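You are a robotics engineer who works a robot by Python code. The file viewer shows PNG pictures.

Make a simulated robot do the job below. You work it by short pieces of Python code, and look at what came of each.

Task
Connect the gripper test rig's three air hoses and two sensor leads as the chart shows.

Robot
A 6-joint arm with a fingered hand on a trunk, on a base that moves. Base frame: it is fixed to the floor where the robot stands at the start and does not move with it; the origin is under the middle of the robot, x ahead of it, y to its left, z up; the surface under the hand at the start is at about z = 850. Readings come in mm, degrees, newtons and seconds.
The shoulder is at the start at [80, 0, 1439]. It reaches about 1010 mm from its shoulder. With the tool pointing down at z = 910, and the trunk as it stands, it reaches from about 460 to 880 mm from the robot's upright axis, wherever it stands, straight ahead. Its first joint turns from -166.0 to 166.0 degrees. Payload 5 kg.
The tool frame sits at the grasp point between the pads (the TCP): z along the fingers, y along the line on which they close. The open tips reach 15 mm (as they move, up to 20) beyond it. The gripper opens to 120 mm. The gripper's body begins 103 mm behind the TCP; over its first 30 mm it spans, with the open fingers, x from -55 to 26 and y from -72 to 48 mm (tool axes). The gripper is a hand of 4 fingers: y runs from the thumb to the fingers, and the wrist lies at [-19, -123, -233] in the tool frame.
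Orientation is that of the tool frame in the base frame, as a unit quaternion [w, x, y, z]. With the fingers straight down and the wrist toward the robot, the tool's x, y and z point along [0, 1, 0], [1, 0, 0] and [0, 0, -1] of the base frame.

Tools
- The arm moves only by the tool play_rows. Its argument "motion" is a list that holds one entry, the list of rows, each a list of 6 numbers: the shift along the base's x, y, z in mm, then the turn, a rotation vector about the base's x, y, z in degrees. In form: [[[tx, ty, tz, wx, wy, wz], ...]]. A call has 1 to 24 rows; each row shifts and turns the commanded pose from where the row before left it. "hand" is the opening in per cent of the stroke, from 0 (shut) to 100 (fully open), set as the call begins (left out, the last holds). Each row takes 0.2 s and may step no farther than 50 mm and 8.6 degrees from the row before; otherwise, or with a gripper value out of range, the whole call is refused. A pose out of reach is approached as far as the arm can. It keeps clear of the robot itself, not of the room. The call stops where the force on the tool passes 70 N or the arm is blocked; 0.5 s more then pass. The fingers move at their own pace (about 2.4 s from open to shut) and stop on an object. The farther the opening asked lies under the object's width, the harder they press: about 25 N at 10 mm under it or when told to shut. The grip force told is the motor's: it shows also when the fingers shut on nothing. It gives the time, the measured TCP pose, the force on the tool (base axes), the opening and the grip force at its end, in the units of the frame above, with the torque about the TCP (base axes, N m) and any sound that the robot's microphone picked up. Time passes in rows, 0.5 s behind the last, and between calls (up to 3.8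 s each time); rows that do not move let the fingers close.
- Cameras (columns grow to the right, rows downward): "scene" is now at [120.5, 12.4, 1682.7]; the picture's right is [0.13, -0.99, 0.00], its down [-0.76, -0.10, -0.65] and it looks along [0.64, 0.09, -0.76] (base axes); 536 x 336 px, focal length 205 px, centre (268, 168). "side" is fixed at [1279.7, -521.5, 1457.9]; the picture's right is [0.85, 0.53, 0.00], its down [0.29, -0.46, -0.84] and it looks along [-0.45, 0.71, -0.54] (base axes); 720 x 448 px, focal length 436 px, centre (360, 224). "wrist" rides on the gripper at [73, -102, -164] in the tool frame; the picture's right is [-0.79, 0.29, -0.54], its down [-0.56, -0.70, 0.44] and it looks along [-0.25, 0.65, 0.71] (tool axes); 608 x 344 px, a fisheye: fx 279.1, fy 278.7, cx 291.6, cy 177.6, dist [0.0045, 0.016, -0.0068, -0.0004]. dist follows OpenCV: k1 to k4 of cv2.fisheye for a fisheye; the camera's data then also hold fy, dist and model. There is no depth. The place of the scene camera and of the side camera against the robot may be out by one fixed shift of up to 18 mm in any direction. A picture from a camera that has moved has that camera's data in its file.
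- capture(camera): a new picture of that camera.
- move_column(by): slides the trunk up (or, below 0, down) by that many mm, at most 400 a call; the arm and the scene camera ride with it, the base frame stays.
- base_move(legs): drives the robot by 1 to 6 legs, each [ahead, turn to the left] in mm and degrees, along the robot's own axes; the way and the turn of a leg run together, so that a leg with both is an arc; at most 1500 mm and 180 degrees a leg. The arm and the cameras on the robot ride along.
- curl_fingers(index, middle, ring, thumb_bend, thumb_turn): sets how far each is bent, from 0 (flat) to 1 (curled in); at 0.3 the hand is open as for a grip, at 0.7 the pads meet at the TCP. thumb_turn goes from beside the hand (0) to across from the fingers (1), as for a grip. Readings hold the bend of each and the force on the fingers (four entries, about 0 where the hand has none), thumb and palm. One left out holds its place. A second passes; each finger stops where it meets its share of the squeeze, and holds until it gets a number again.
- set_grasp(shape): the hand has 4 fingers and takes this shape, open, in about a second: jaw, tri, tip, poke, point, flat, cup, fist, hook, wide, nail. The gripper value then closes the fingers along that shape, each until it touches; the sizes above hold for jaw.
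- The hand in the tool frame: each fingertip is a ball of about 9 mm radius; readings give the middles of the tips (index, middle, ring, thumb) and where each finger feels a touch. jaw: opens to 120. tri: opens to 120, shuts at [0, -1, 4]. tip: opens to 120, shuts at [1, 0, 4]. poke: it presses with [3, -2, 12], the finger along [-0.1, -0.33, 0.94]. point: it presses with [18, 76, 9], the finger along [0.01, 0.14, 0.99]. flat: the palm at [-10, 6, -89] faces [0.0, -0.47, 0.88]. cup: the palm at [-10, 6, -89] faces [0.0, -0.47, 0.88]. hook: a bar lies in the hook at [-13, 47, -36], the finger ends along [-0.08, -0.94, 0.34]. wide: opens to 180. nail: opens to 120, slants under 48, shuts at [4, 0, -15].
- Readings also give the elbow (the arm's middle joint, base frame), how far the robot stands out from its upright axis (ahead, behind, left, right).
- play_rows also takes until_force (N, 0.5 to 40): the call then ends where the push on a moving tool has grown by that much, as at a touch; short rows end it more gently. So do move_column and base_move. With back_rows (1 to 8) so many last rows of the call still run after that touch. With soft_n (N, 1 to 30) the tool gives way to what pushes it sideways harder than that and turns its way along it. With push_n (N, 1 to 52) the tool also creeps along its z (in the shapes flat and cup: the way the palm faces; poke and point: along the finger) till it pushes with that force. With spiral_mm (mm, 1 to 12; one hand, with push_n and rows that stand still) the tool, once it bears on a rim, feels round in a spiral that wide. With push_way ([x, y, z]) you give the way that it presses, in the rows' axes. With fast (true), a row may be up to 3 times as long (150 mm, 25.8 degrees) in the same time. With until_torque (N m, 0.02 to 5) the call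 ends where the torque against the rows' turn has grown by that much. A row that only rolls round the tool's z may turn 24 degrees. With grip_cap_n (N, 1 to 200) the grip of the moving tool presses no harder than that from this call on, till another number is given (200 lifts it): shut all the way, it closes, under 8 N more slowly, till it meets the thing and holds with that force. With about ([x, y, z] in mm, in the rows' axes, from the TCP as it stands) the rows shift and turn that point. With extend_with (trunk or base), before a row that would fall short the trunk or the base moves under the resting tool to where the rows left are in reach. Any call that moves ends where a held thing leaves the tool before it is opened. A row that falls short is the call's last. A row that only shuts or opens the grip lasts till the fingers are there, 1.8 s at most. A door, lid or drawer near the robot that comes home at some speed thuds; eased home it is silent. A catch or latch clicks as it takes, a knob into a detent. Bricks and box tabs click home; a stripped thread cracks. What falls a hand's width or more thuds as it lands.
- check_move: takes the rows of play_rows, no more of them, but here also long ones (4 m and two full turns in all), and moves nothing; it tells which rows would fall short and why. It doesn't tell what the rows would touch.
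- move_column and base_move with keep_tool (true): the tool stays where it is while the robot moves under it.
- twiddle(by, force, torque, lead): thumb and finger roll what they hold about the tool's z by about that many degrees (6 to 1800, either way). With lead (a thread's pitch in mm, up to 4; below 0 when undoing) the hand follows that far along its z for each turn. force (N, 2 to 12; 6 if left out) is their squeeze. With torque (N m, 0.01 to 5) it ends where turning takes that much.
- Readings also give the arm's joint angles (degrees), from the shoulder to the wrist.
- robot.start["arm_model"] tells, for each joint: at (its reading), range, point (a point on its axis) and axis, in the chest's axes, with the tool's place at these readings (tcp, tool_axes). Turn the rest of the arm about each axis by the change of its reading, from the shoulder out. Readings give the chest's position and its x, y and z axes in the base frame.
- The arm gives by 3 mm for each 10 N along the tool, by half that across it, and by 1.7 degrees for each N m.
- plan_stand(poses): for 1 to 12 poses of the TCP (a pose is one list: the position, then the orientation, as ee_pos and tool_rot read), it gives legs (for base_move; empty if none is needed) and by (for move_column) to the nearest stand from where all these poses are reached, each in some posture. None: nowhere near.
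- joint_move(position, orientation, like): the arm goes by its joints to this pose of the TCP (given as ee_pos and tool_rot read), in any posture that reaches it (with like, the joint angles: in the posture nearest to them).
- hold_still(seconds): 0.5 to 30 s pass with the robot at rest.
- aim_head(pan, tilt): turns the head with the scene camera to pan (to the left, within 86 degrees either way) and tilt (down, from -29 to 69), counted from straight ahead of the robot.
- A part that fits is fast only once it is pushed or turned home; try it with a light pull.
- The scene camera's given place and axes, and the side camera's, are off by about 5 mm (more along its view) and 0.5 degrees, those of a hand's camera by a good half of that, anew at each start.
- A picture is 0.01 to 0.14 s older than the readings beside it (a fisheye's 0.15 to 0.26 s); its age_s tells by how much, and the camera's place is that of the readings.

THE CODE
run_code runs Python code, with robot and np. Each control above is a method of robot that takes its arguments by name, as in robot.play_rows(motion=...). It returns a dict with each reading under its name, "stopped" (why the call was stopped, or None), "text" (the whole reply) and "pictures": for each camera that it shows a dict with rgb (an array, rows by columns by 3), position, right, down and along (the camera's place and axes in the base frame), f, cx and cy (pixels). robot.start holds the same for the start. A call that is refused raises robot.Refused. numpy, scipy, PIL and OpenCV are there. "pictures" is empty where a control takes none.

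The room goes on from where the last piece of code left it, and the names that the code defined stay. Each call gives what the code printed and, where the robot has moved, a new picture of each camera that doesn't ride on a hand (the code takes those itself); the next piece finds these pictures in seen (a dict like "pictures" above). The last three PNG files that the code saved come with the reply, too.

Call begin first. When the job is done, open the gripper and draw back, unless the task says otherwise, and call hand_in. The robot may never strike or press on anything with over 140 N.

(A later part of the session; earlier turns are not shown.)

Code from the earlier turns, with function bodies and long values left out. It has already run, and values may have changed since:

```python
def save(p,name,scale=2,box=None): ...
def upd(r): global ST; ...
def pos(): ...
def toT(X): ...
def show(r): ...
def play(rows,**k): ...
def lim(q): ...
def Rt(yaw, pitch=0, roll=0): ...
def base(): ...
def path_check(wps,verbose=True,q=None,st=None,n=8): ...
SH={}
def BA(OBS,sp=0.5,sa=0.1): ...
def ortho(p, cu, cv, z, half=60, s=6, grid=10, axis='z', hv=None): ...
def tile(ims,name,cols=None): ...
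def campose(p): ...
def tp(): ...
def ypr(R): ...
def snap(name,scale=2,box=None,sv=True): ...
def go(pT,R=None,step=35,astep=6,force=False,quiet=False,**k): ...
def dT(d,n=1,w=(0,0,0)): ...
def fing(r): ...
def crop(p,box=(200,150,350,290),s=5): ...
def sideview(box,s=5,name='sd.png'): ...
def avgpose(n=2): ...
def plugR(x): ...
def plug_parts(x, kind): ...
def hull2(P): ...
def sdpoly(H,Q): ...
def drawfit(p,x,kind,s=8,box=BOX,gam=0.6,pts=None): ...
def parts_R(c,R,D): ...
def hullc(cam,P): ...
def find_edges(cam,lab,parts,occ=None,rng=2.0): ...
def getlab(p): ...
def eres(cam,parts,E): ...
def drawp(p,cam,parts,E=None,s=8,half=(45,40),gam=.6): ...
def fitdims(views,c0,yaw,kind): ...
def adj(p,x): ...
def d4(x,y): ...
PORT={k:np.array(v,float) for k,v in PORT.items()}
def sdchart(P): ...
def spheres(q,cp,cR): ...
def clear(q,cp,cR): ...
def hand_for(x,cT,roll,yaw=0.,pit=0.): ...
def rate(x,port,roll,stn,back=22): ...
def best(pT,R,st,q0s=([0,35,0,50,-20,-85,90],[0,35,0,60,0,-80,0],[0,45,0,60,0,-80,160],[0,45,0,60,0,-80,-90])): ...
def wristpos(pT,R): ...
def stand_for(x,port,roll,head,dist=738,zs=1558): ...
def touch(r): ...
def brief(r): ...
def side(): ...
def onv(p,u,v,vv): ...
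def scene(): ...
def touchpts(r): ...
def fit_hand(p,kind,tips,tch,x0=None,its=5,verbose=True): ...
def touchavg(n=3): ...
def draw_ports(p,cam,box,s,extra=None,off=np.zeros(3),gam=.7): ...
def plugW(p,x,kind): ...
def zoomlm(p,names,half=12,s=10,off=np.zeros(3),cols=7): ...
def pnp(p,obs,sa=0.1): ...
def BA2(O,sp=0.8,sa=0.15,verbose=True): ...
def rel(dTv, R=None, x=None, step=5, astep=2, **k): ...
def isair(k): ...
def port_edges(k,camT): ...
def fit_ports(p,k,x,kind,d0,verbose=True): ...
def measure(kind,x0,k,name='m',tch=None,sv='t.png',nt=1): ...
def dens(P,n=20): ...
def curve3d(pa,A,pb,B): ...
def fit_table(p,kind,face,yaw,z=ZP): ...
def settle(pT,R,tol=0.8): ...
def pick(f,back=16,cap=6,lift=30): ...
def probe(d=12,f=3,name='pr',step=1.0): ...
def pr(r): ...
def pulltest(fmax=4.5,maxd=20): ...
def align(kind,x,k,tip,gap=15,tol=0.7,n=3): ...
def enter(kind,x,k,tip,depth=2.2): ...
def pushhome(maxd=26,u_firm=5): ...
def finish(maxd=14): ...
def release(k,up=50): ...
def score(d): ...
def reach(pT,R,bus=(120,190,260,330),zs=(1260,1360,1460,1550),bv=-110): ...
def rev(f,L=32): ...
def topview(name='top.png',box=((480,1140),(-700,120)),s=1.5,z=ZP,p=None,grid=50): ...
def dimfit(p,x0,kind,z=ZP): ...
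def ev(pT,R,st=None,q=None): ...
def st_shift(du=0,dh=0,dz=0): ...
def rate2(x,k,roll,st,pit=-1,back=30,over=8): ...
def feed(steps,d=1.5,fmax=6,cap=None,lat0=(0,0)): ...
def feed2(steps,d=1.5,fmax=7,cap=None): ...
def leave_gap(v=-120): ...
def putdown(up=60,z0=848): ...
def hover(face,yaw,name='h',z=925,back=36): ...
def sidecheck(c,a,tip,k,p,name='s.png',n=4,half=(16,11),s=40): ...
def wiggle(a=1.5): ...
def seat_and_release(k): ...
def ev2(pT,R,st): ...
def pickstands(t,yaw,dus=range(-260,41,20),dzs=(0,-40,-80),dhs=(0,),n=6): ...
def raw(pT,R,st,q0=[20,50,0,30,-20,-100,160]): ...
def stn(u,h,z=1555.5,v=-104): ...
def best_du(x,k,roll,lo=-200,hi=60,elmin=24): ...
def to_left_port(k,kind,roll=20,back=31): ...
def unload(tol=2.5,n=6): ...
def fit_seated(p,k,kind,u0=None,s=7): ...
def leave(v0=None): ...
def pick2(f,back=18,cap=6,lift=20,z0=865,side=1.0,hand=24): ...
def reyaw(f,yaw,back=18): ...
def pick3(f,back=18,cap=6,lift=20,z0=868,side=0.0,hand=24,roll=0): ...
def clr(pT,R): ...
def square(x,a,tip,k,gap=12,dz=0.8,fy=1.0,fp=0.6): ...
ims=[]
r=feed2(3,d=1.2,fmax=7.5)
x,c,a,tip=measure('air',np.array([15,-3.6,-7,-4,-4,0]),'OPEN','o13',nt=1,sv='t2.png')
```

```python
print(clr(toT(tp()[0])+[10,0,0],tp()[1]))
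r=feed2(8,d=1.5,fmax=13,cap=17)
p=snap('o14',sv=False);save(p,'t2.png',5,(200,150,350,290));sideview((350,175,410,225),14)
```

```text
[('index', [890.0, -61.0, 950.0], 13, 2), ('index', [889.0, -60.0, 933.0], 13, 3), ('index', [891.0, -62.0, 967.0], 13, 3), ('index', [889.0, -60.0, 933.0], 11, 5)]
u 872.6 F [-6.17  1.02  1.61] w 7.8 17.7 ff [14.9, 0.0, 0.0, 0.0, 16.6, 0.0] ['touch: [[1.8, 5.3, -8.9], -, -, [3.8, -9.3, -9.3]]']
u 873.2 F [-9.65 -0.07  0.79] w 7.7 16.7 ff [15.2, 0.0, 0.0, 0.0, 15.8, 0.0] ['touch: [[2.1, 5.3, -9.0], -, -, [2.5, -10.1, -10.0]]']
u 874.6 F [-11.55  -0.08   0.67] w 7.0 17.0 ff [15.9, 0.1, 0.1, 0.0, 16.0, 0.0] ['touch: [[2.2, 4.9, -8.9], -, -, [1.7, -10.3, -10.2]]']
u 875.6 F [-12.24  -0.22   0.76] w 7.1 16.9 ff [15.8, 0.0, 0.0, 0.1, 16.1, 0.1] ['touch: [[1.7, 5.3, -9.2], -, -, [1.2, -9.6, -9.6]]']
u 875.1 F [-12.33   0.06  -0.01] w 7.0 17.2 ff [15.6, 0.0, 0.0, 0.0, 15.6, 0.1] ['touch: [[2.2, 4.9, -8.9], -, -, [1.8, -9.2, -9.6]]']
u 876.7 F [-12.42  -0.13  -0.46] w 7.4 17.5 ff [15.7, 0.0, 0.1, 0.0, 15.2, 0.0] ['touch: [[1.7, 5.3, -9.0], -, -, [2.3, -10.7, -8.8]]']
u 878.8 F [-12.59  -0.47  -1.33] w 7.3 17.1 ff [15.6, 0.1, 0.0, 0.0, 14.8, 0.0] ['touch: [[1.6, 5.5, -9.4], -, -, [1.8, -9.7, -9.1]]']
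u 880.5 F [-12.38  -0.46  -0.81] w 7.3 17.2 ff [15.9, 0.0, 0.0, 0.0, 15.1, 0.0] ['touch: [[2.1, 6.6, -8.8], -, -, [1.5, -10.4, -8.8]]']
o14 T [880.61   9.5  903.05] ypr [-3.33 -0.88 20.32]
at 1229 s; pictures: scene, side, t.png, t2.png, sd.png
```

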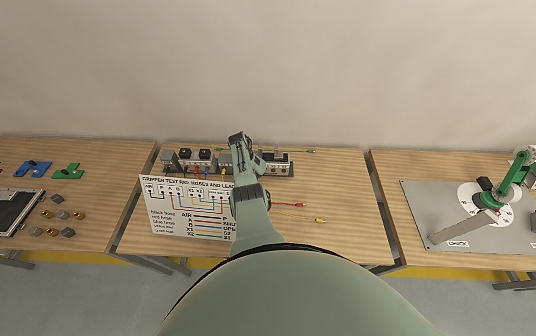

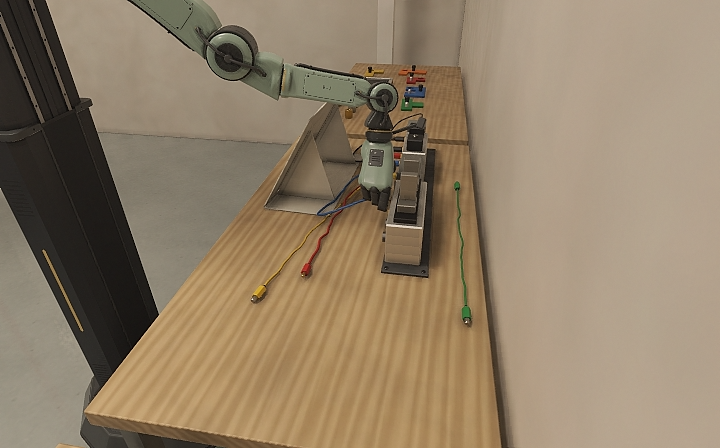

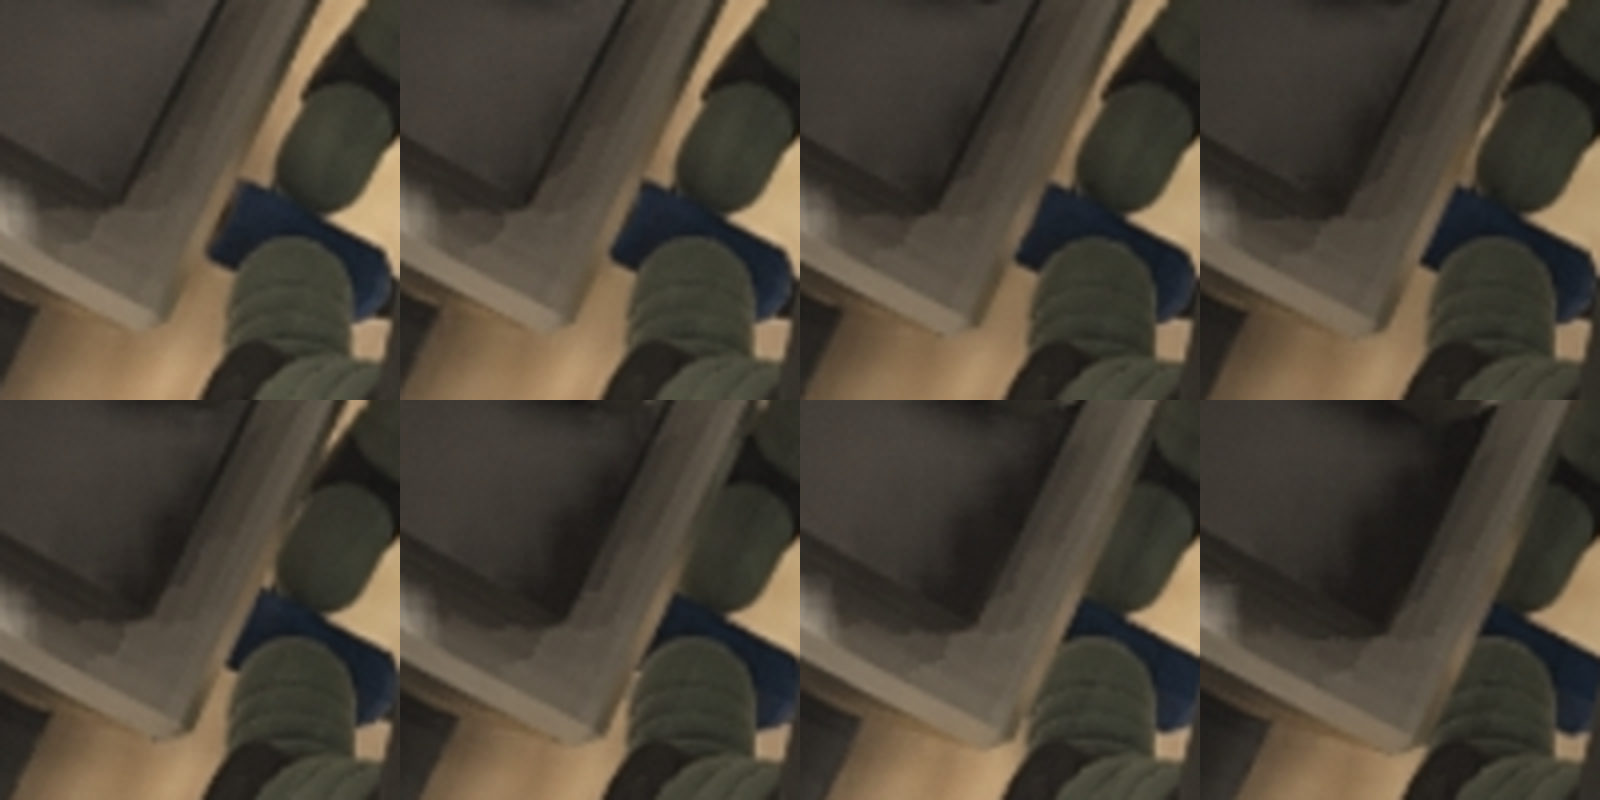

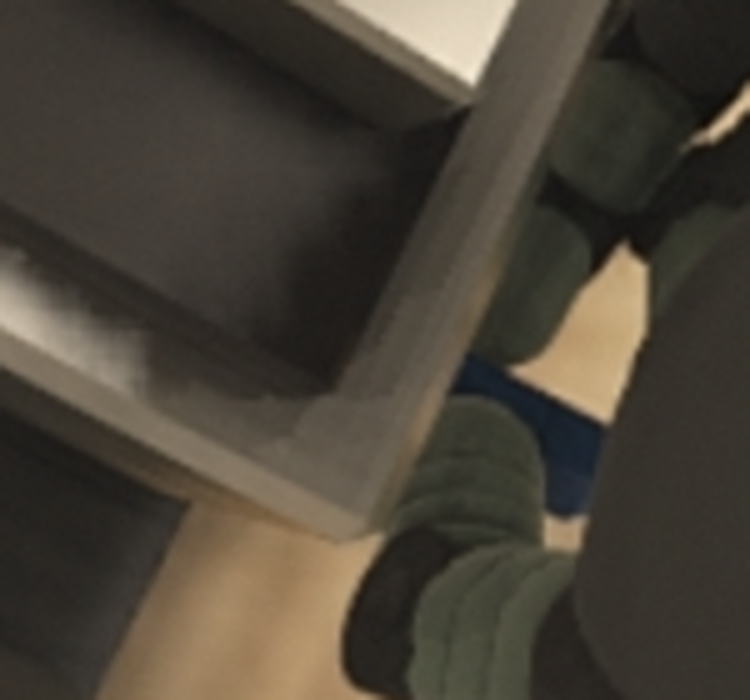

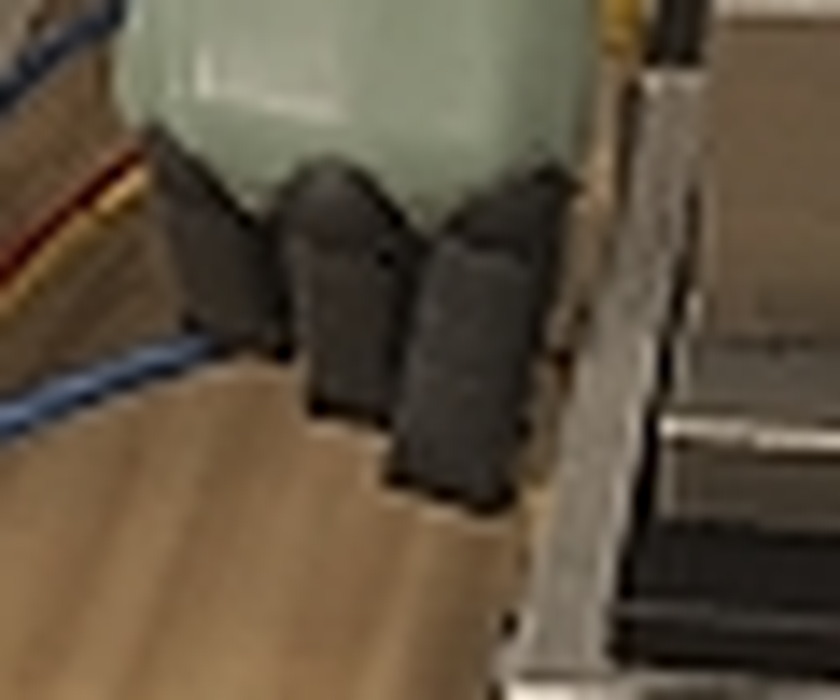

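```python
unload(tol=2.0)
r=play([[0]*6]*4,hand=0,grip_cap_n=3);pr(r)
ims=[]
for i in range(4):
    r=play(dT([-2.5,0,0],2)+[[0]*6]*2);m=pr(r)
    ims.append(crop(robot.capture(camera='wrist')['pictures']['wrist'],(220,170,330,280),4))
tile(ims,'t.png',4)
p=snap('o15',sv=False);p['ee']=pos();xs,im=fit_seated(p,'OPEN','air',u0=-9);im.save('t2.png');sideview((350,175,410,225),14)
```

```text
u 880.5 F [-6.88 -0.03 -1.3 ] w 6.8 17.0 ff [15.3, 0.1, 0.0, 0.1, 14.5, 0.0] ['touch: [[1.5, 4.8, -9.0], -, -, [4.6, -10.1, -8.8]]']
u 880.2 F [-2.03  0.08 -2.83] w 7.0 17.8 ff [15.5, 0.0, 0.0, 0.0, 14.1, 0.0] ['touch: [[1.6, 6.0, -9.1], -, -, [3.3, -9.8, -8.4]]']
u 880.3 F [-0.65 -0.68 -4.73] w 6.6 16.6 ff [15.8, 0.0, 0.1, 0.1, 14.1, 0.0] ['touch: [[2.5, 5.5, -8.0], -, -, [4.6, -10.3, -8.3]]']
u 879.7 F [-1.39 -0.26 -3.51] w 7.7 2.7 ff [4.0, 0.0, 0.0, 0.0, 2.5, 0.1] ['touch: [[1.3, 6.9, -8.1], -, -, [3.9, -9.1, -7.9]]']
u 877.7 F [ 1.99  0.26 -2.8 ] w 8.3 2.9 ff [3.3, 0.0, 0.1, 0.1, 3.1, 0.1] ['touch: [[-1.9, 6.5, -7.0], -, -, [3.3, -9.8, -7.2]]']
u 876.6 F [ 2.11  0.48 -1.66] w 8.3 3.1 ff [3.5, 0.1, 0.1, 0.1, 3.4, 0.0] ['touch: [[0.2, 5.8, -6.8], -, -, [6.8, -9.8, -7.7]]']
u 871.5 F [ 2.49  0.21 -2.55] w 8.4 2.8 ff [3.8, 0.0, 0.0, 0.0, 3.3, 0.0] ['touch: [[-0.9, 5.7, -7.8], -, -, [8.9, -11.6, -8.3]]']
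u 870.3 F [ 2.34 -0.06 -2.8 ] w 8.4 2.6 ff [4.1, 0.0, 0.0, 0.0, 3.1, 0.0] ['touch: [[-1.4, 6.2, -6.9], -, -, [7.2, -11.3, -7.4]]']
o15 T [869.68   9.54 904.24] ypr [-3.24 -0.89 20.33]
OPEN face-port u -7.8 dv 0.1 yaw 0.3 roll 20 score 33
at 1238 s; pictures: scene, side, t.png, t2.png, sd.png
```

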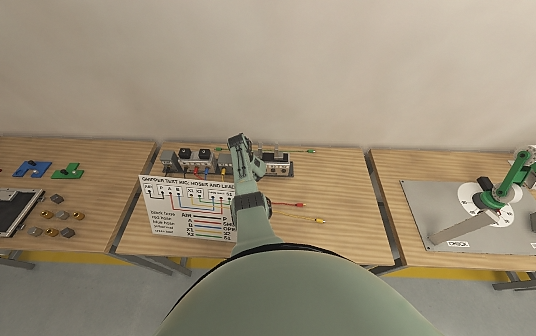

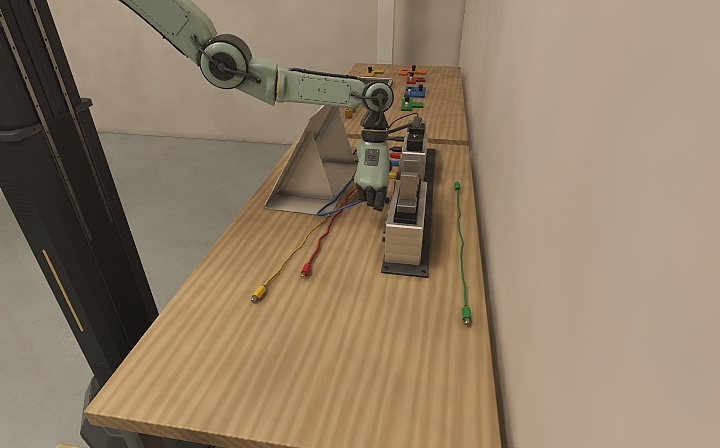

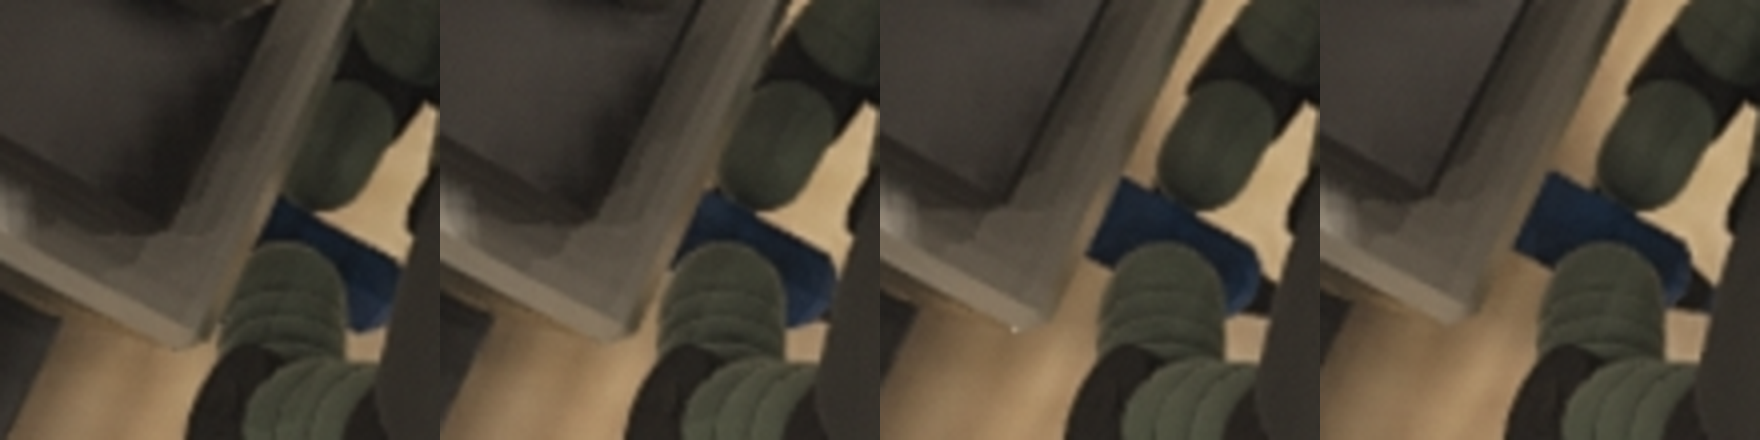

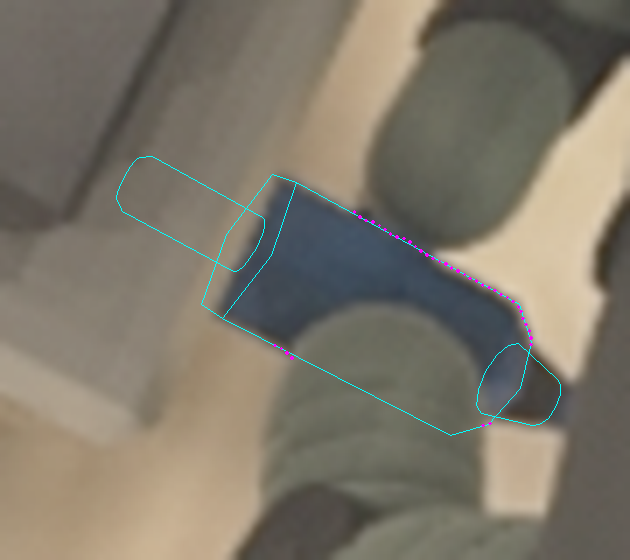

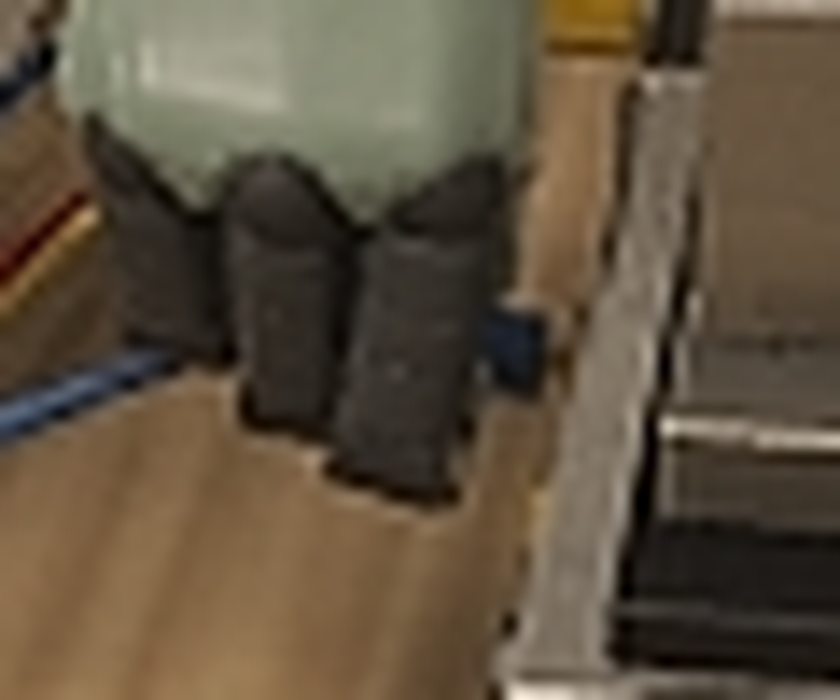

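```python
r=play(dT([0,0.6,-2],2)+[[0]*6]*2);pr(r)
r=play([[0]*6]*4,hand=18);pr(r)
r=play(dT([-2.5,0,-0.5],2)+[[0]*6]*2);pr(r)
r=play([[0]*6]*6,hand=0,grip_cap_n=14);pr(r)
r=play([[0]*6]*4,hand=0,grip_cap_n=40);m=pr(r)
for i in range(2):
    lat=np.clip(0.4*m[1:],-1,1)*(np.abs(m[1:])>0.6);r=play(dT([0,*lat],1)+[[0]*6]*3);m=pr(r)
r=feed2(10,d=2,fmax=23)
sideview((350,175,410,225),14)
```

```text
u 870.3 F [ 2.16 -0.73 -0.79] w 9.6 3.1 ff [3.6, 0.1, 0.1, 0.0, 2.9, 0.0] ['touch: [[0.8, 5.3, -7.9], -, -, [4.1, -9.8, -8.7]]']
u 870.0 F [ 0.48 -0.32 -0.05] w 21.0 0.1 ff [0.0, 0.0, 0.1, 0.0, 0.0, 0.0] []
u 867.2 F [-0.16  0.14  0.43] w 21.0 0.1 ff [0.0, 0.0, 0.0, 0.1, 0.0, 0.0] []
u 866.8 F [-0.96 -0.5   0.26] w 7.6 13.8 ff [12.1, 0.0, 0.0, 0.0, 11.5, 0.0] ['touch: [[1.9, 5.0, -7.9], -, -, [4.1, -11.1, -8.4]]']
u 867.2 F [-0.02 -0.99  0.36] w 6.1 25.2 ff [26.9, 0.1, 0.0, 0.0, 25.3, 0.1] ['touch: [[0.8, 4.3, -7.7], -, -, [-2.0, -9.5, -8.8]]']
u 867.0 F [ 2.4  -0.34  0.8 ] w 5.9 25.0 ff [25.6, 0.0, 0.0, 0.0, 25.0, 0.0] ['touch: [[1.7, 5.3, -7.8], -, -, [-1.1, -9.4, -8.7]]']
u 866.6 F [ 1.99 -0.76  1.09] w 4.8 24.7 ff [25.8, 0.0, 0.0, 0.0, 25.1, 0.0] ['touch: [[2.1, 5.2, -7.7], -, -, [-0.7, -10.2, -7.7]]']
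u 866.6 F [-2.43 -0.56  0.64] w 4.7 25.1 ff [25.4, 0.0, 0.0, 0.0, 25.1, 0.0] ['touch: [[2.2, 5.5, -8.1], -, -, [-0.9, -10.1, -7.6]]']
u 867.0 F [-9.05 -1.48  1.61] w 4.5 24.9 ff [25.2, 0.0, 0.1, 0.0, 25.6, 0.1] ['touch: [[2.3, 5.2, -8.3], -, -, [0.4, -10.4, -7.9]]']
u 867.5 F [-9.3  -0.49  1.03] w 4.5 25.2 ff [23.9, 0.0, 0.1, 0.0, 25.1, 0.1] ['touch: [[1.7, 5.0, -8.3], -, -, [2.0, -9.3, -8.1]]']
u 868.2 F [-12.56  -0.23   1.32] w 4.5 24.9 ff [23.9, 0.0, 0.1, 0.1, 25.8, 0.0] ['touch: [[2.8, 5.3, -8.0], -, -, [1.7, -10.1, -8.0]]']
u 870.6 F [-11.66   0.31   0.03] w 4.4 25.2 ff [23.8, 0.0, 0.1, 0.0, 25.6, 0.0] ['touch: [[2.1, 4.7, -8.7], -, -, [0.7, -9.8, -7.7]]', 'heard: snap']
at 1252 s; pictures: scene, side, t.png, sd.png
```

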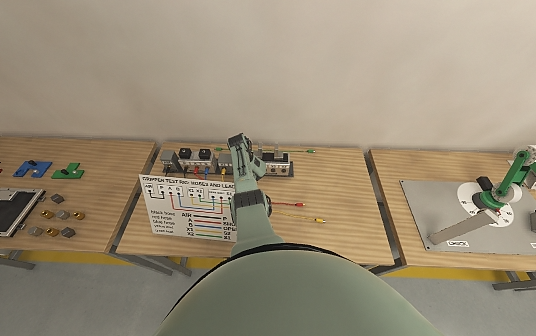

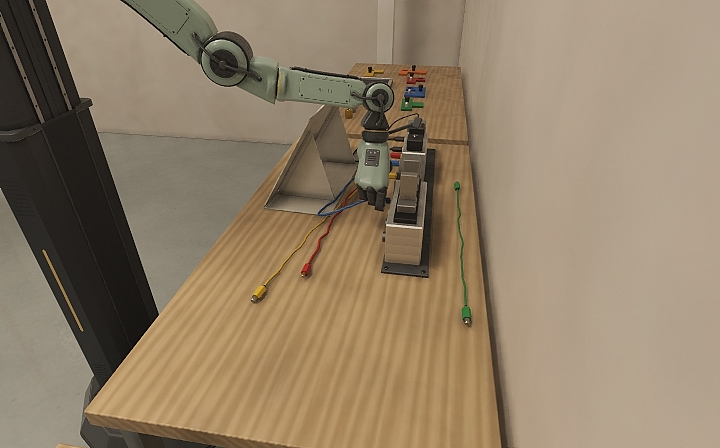

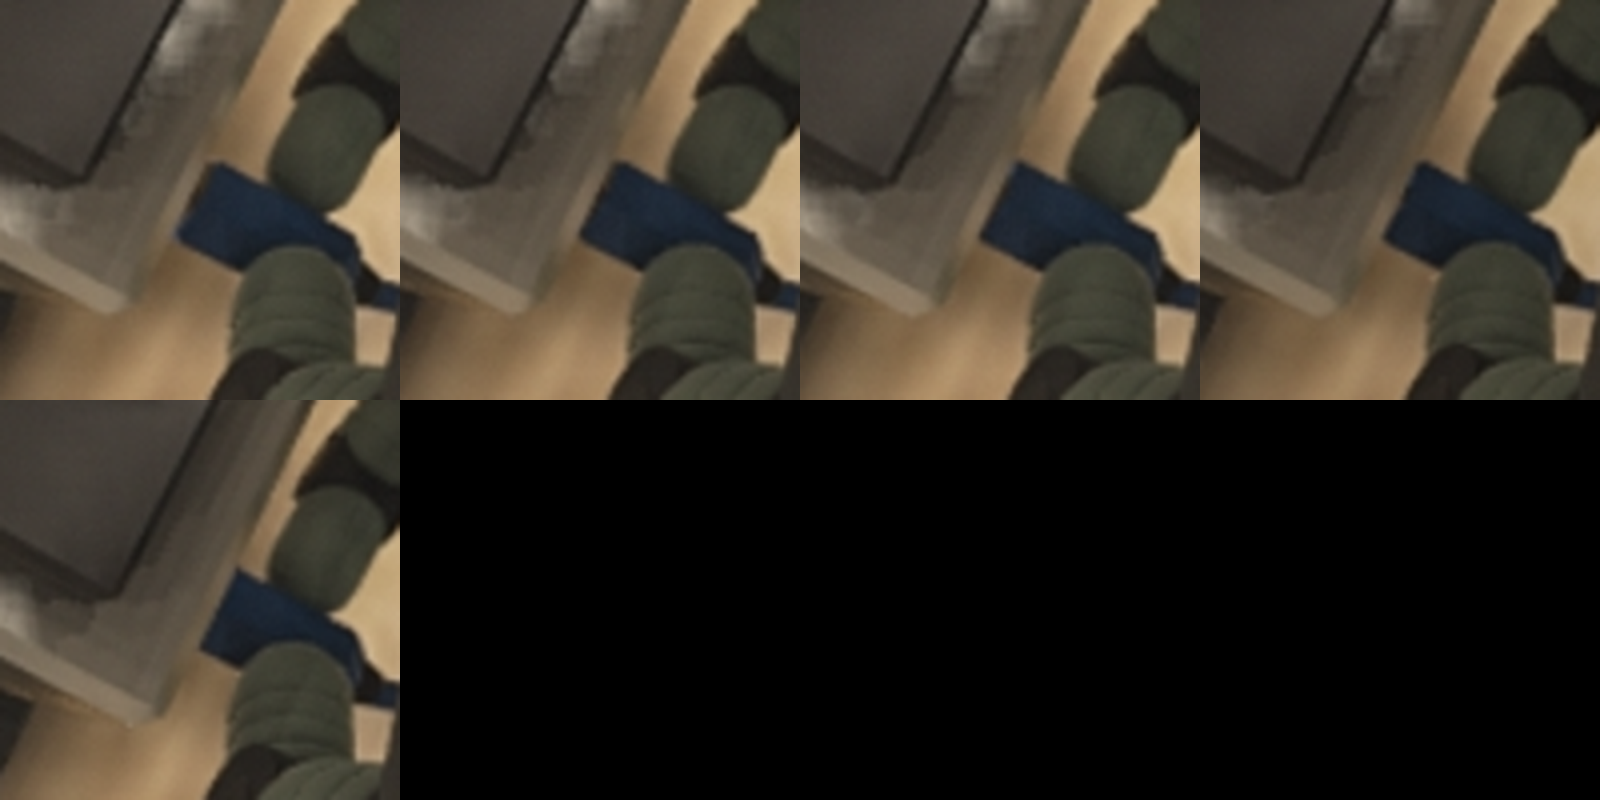

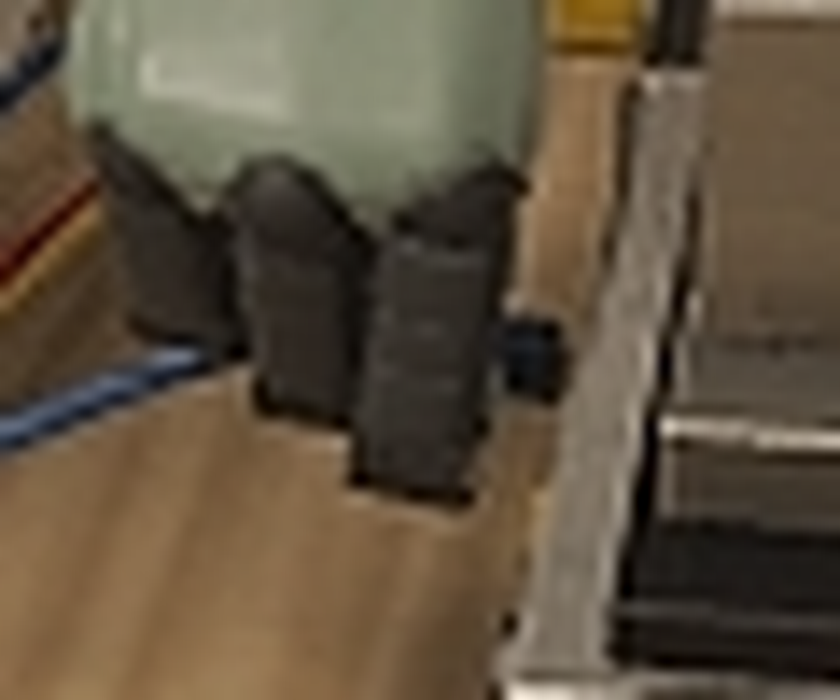

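```python
r=feed2(5,d=1.5,fmax=16)
ok=seat_and_release('OPEN')
go([845,-10,950],Rt(0,-4,18),step=10)
p=snap('o16');p['ee']=pos();xs,im=fit_seated(p,'OPEN','air');im.save('t2.png')
```

```text
u 873.0 F [-13.14   0.14  -0.24] w 4.4 25.1 ff [24.1, 0.1, 0.1, 0.0, 24.9, 0.0] ['touch: [[2.0, 4.5, -7.7], -, -, [2.5, -10.1, -7.5]]']
u 873.2 F [-14.89   1.31  -0.57] w 4.4 25.1 ff [23.7, 0.0, 0.0, 0.0, 25.2, 0.0] ['touch: [[2.4, 5.1, -7.8], -, -, [2.4, -10.1, -8.4]]']
u 873.4 F [-16.86   0.42  -0.04] w 3.9 25.5 ff [24.4, 0.0, 0.0, 0.1, 25.0, 0.0] ['touch: [[2.0, 5.5, -8.3], -, -, [2.1, -10.5, -8.6]]']
u 875.2 F [-14.59   0.58  -1.48] w 3.5 25.2 ff [24.5, 0.1, 0.0, 0.1, 24.8, 0.0] ['touch: [[1.8, 5.2, -6.4], -, -, [0.8, -9.7, -9.3]]']
u 875.1 F [-11.87  -0.22  -2.09] w 3.5 24.8 ff [24.6, 0.0, 0.0, 0.0, 24.7, 0.0] ['touch: [[2.0, 5.2, -6.3], -, -, [-0.5, -8.2, -8.8]]']
u 874.8 F [-7.92 -0.07 -2.48] w 3.5 25.1 ff [24.6, 0.0, 0.0, 0.1, 25.1, 0.1] ['touch: [[2.9, 4.8, -7.2], -, -, [0.0, -9.3, -9.4]]']
u 874.2 F [-3.74 -0.36 -3.23] w 3.3 25.4 ff [25.0, 0.0, 0.0, 0.0, 24.4, 0.0] ['touch: [[2.9, 5.1, -8.0], -, -, [0.4, -8.5, -7.8]]']
u 873.8 F [-0.7  -0.2  -3.85] w 3.4 25.3 ff [25.3, 0.0, 0.0, 0.0, 23.7, 0.0] ['touch: [[3.0, 4.7, -8.1], -, -, [0.5, -8.6, -7.5]]']
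u 873.8 F [ 0.55 -0.61 -4.18] w 3.4 25.0 ff [25.0, 0.0, 0.1, 0.0, 23.0, 0.0] ['touch: [[3.6, 6.0, -8.1], -, -, [0.6, -9.2, -8.5]]']
u 873.3 F [ 4.53  0.54 -4.03] w 3.4 24.8 ff [24.7, 0.0, 0.0, 0.0, 24.1, 0.1] ['touch: [[2.8, 5.3, -7.8], -, -, [2.0, -9.5, -8.1]]']
u 873.4 F [ 2.36 -0.25 -2.86] w 3.4 25.2 ff [24.9, 0.1, 0.1, 0.1, 24.0, 0.1] ['touch: [[3.2, 5.5, -8.2], -, -, [1.6, -8.8, -7.8]]']
holds True
u 872.8 F [ 0.46 -0.25 -0.47] w 25.4 0.1 ff [0.1, 0.1, 0.0, 0.0, 0.1, 0.0] []
u 848.2 F [ 0.32 -0.78 -1.  ] w 25.4 0.0 ff [0.0, 0.0, 0.0, 0.0, 0.0, 0.1] []
stop: None | T [847.2  -12.24 950.7 ] F [-0.29  0.34 -0.3 ] tq [-0.03  0.   -0.03] w 25.1 0.0 q [-12.2, 27.1, 0.0, 68.6, -19.5, -97.0, 104.0] t 1267.0
   > joints allow a turn about the tool's z of: [50.0, -190.0]
o16 T [846.89 -11.64 951.23] ypr [ 0.14 -3.98 17.9 ]
OPEN face-port u -1.4 dv 0.6 yaw 1.1 roll 20 score 53
at 1267 s; pictures: scene, side, t.png, o16.png, t2.png
```

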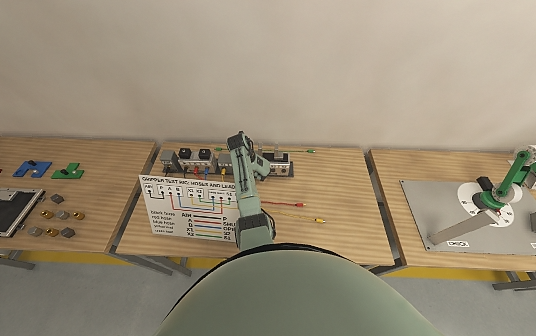

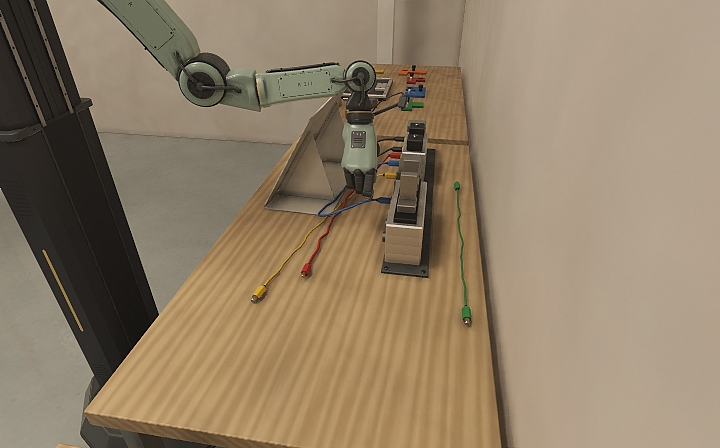

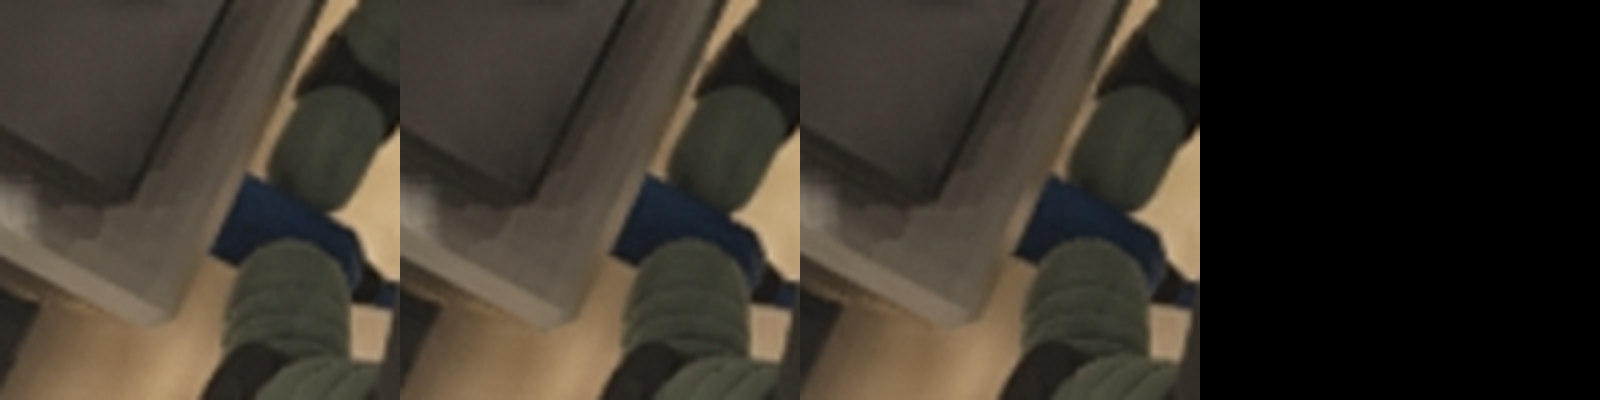

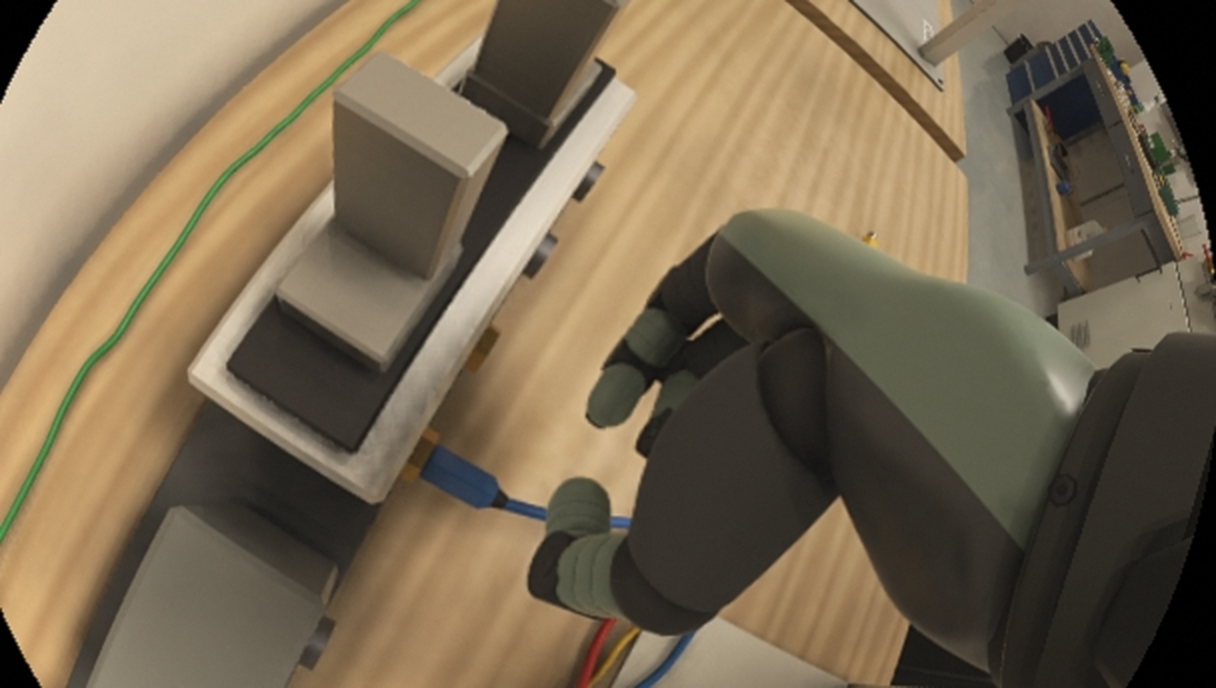

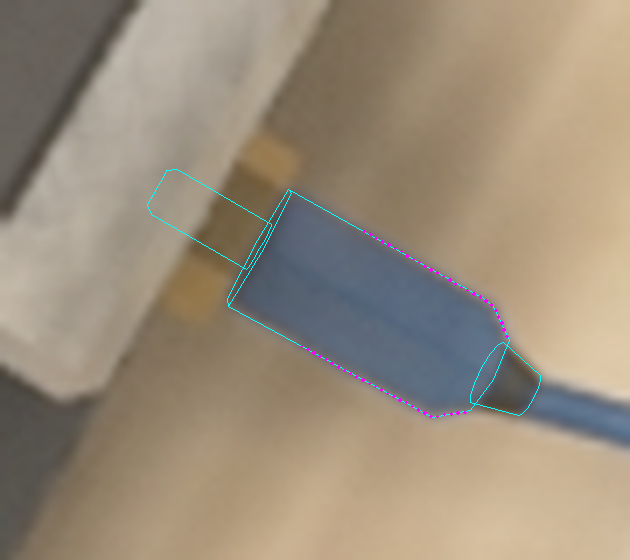

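```python
go([825,-110,955],Rt(0,-3,18),step=20,quiet=True);go([770,-225,945],Rt(0,0,15),step=20)
p=snap('r1');topview('top.png',box=((600,1000),(-450,150)),s=2)
for du in (25,35,45):
    print(du,ev2([735,-236,845],Rt(-88),st_shift(du)),ev2([735,-236,868],Rt(-88,0,2),st_shift(du)))
```

```text
stop: None | T [ 769.3  -225.14  944.6 ] F [-0.99 -0.56  0.5 ] tq [-0.   -0.01 -0.02] w 25.1 0.1 q [9.4, 15.6, 0.0, 85.2, -21.8, -97.4, 79.4] t 1270.9
   > joints allow a turn about the tool's z of: [50.0, -190.0]
r1 T [ 770.74 -223.64  946.18] ypr [-0.02 -0.05 15.19]
25 {'lim': 3, 'el': 18, 'q6': -96, 'q7': 169, 'cl': (53, 'rig')} {'lim': 5, 'el': 41, 'q6': -108, 'q7': 167, 'cl': (66, 'rig')}
35 {'lim': 4, 'el': 29, 'q6': -101, 'q7': 168, 'cl': (53, 'rig')} {'lim': 5, 'el': 45, 'q6': -109, 'q7': 166, 'cl': (66, 'rig')}
45 {'lim': 5, 'el': 35, 'q6': -104, 'q7': 167, 'cl': (53, 'rig')} {'lim': 3, 'el': 49, 'q6': -111, 'q7': 166, 'cl': (66, 'rig')}
at 1271 s; pictures: scene, side, r1.png, top.png
```

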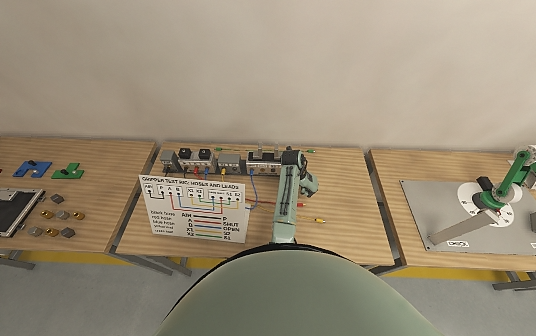

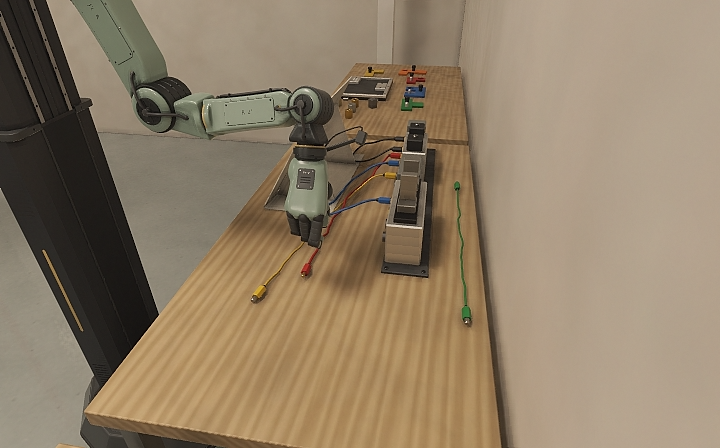

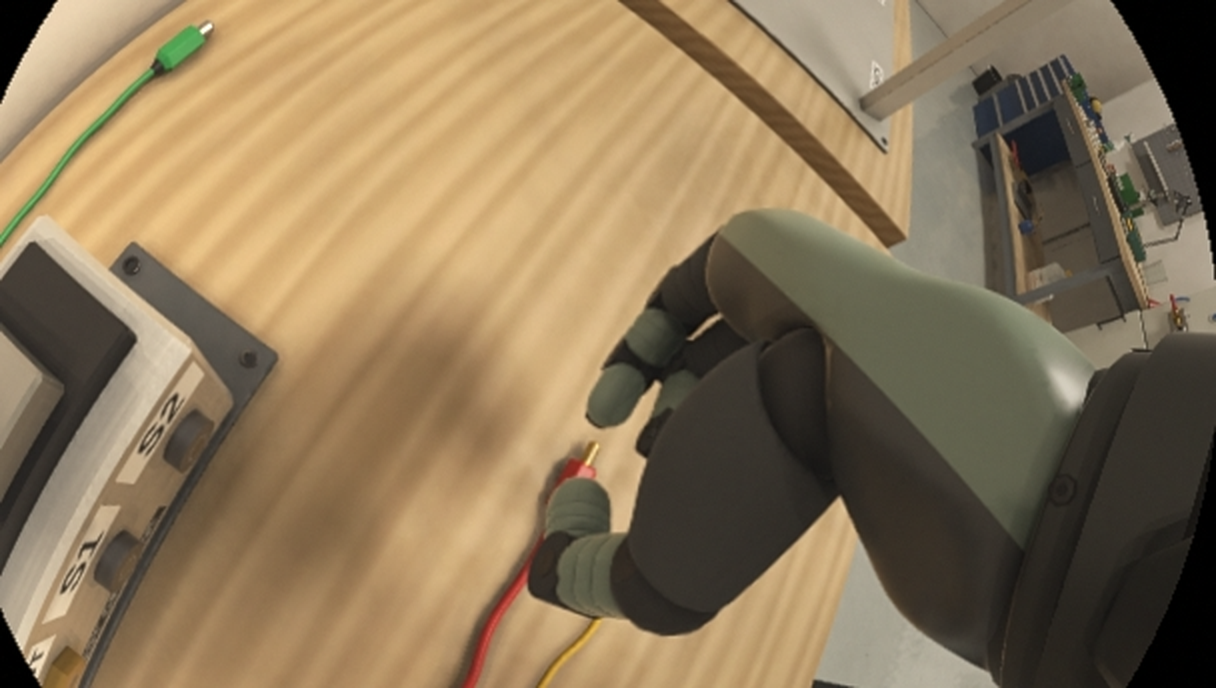

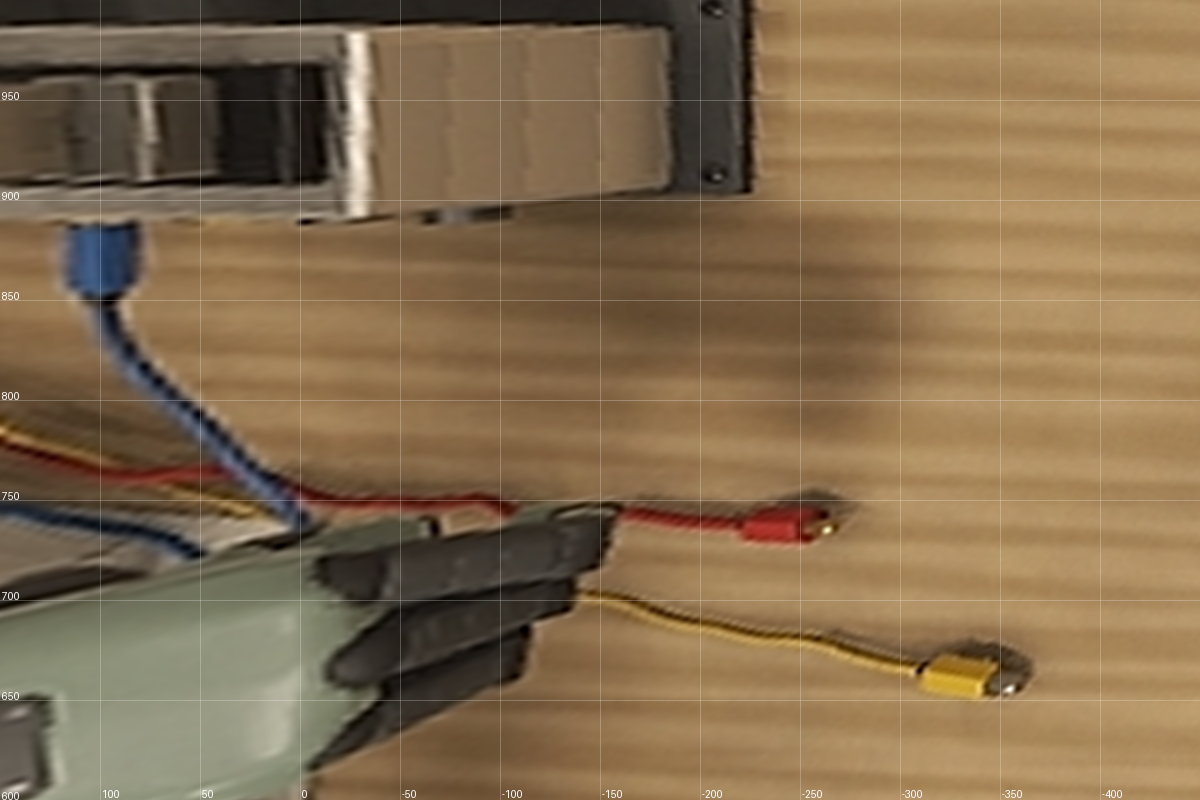

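```python
r=upd(robot.base_move(legs=[[38,0]]));show(r);print(base())
wps=[([760,-228,915],Rt(-50,0,22)),([745,-226,885],Rt(-76,0,15)),([734,-224,870],Rt(-85,0,2))]
if path_check(wps):
    for w in wps: go(*w,step=15,quiet=True,hand=24)
    p=snap('r2');f,im=fit_table(p,'air',(735,-255),-92);im.save('t.png')
```

```text
stop: None | T [ 809.05 -223.52  942.7 ] F [ 0.17  0.15 -0.3 ] tq [0.   0.11 0.01] w 25.1 0.0 q [9.3, 15.6, 0.0, 85.2, -21.8, -97.4, 79.5] t 1272.7
[ 222.09 -103.25    2.4 ]
  wp [ 760 -228  915] q [13, 13, 0, 85, -12, -107, 126] lim 8.1 err 0.0 {'chart': (117, 'fore'), 'wall': (227, 'cam'), 'table': (67, 'index'), 'rig': (72, 'cam'), 'next': (452, 'palm'), 'plugs': (198, 'thumb')}
  wp [ 745 -226  885] q [12, 17, 0, 73, -9, -110, 154] lim 5.1 err 0.0 {'chart': (117, 'fore'), 'wall': (227, 'cam'), 'table': (41, 'index'), 'rig': (72, 'cam'), 'next': (450, 'cam'), 'plugs': (198, 'thumb')}
  wp [ 734 -224  870] q [12, 28, 0, 51, -9, -112, 165] lim 2.8 err 0.0 {'chart': (117, 'fore'), 'wall': (227, 'cam'), 'table': (34, 'index'), 'rig': (57, 'wrist'), 'next': (445, 'cam'), 'plugs': (198, 'thumb')}
r2 T [ 733.84 -223.47  870.85] ypr [-85.08   0.15   1.88]
table fit [ 736.69 -253.16  -92.49] ee-cam [-1.51 -1.83 -1.35]
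at 1278 s; pictures: scene, side, r2.png, t.png
```

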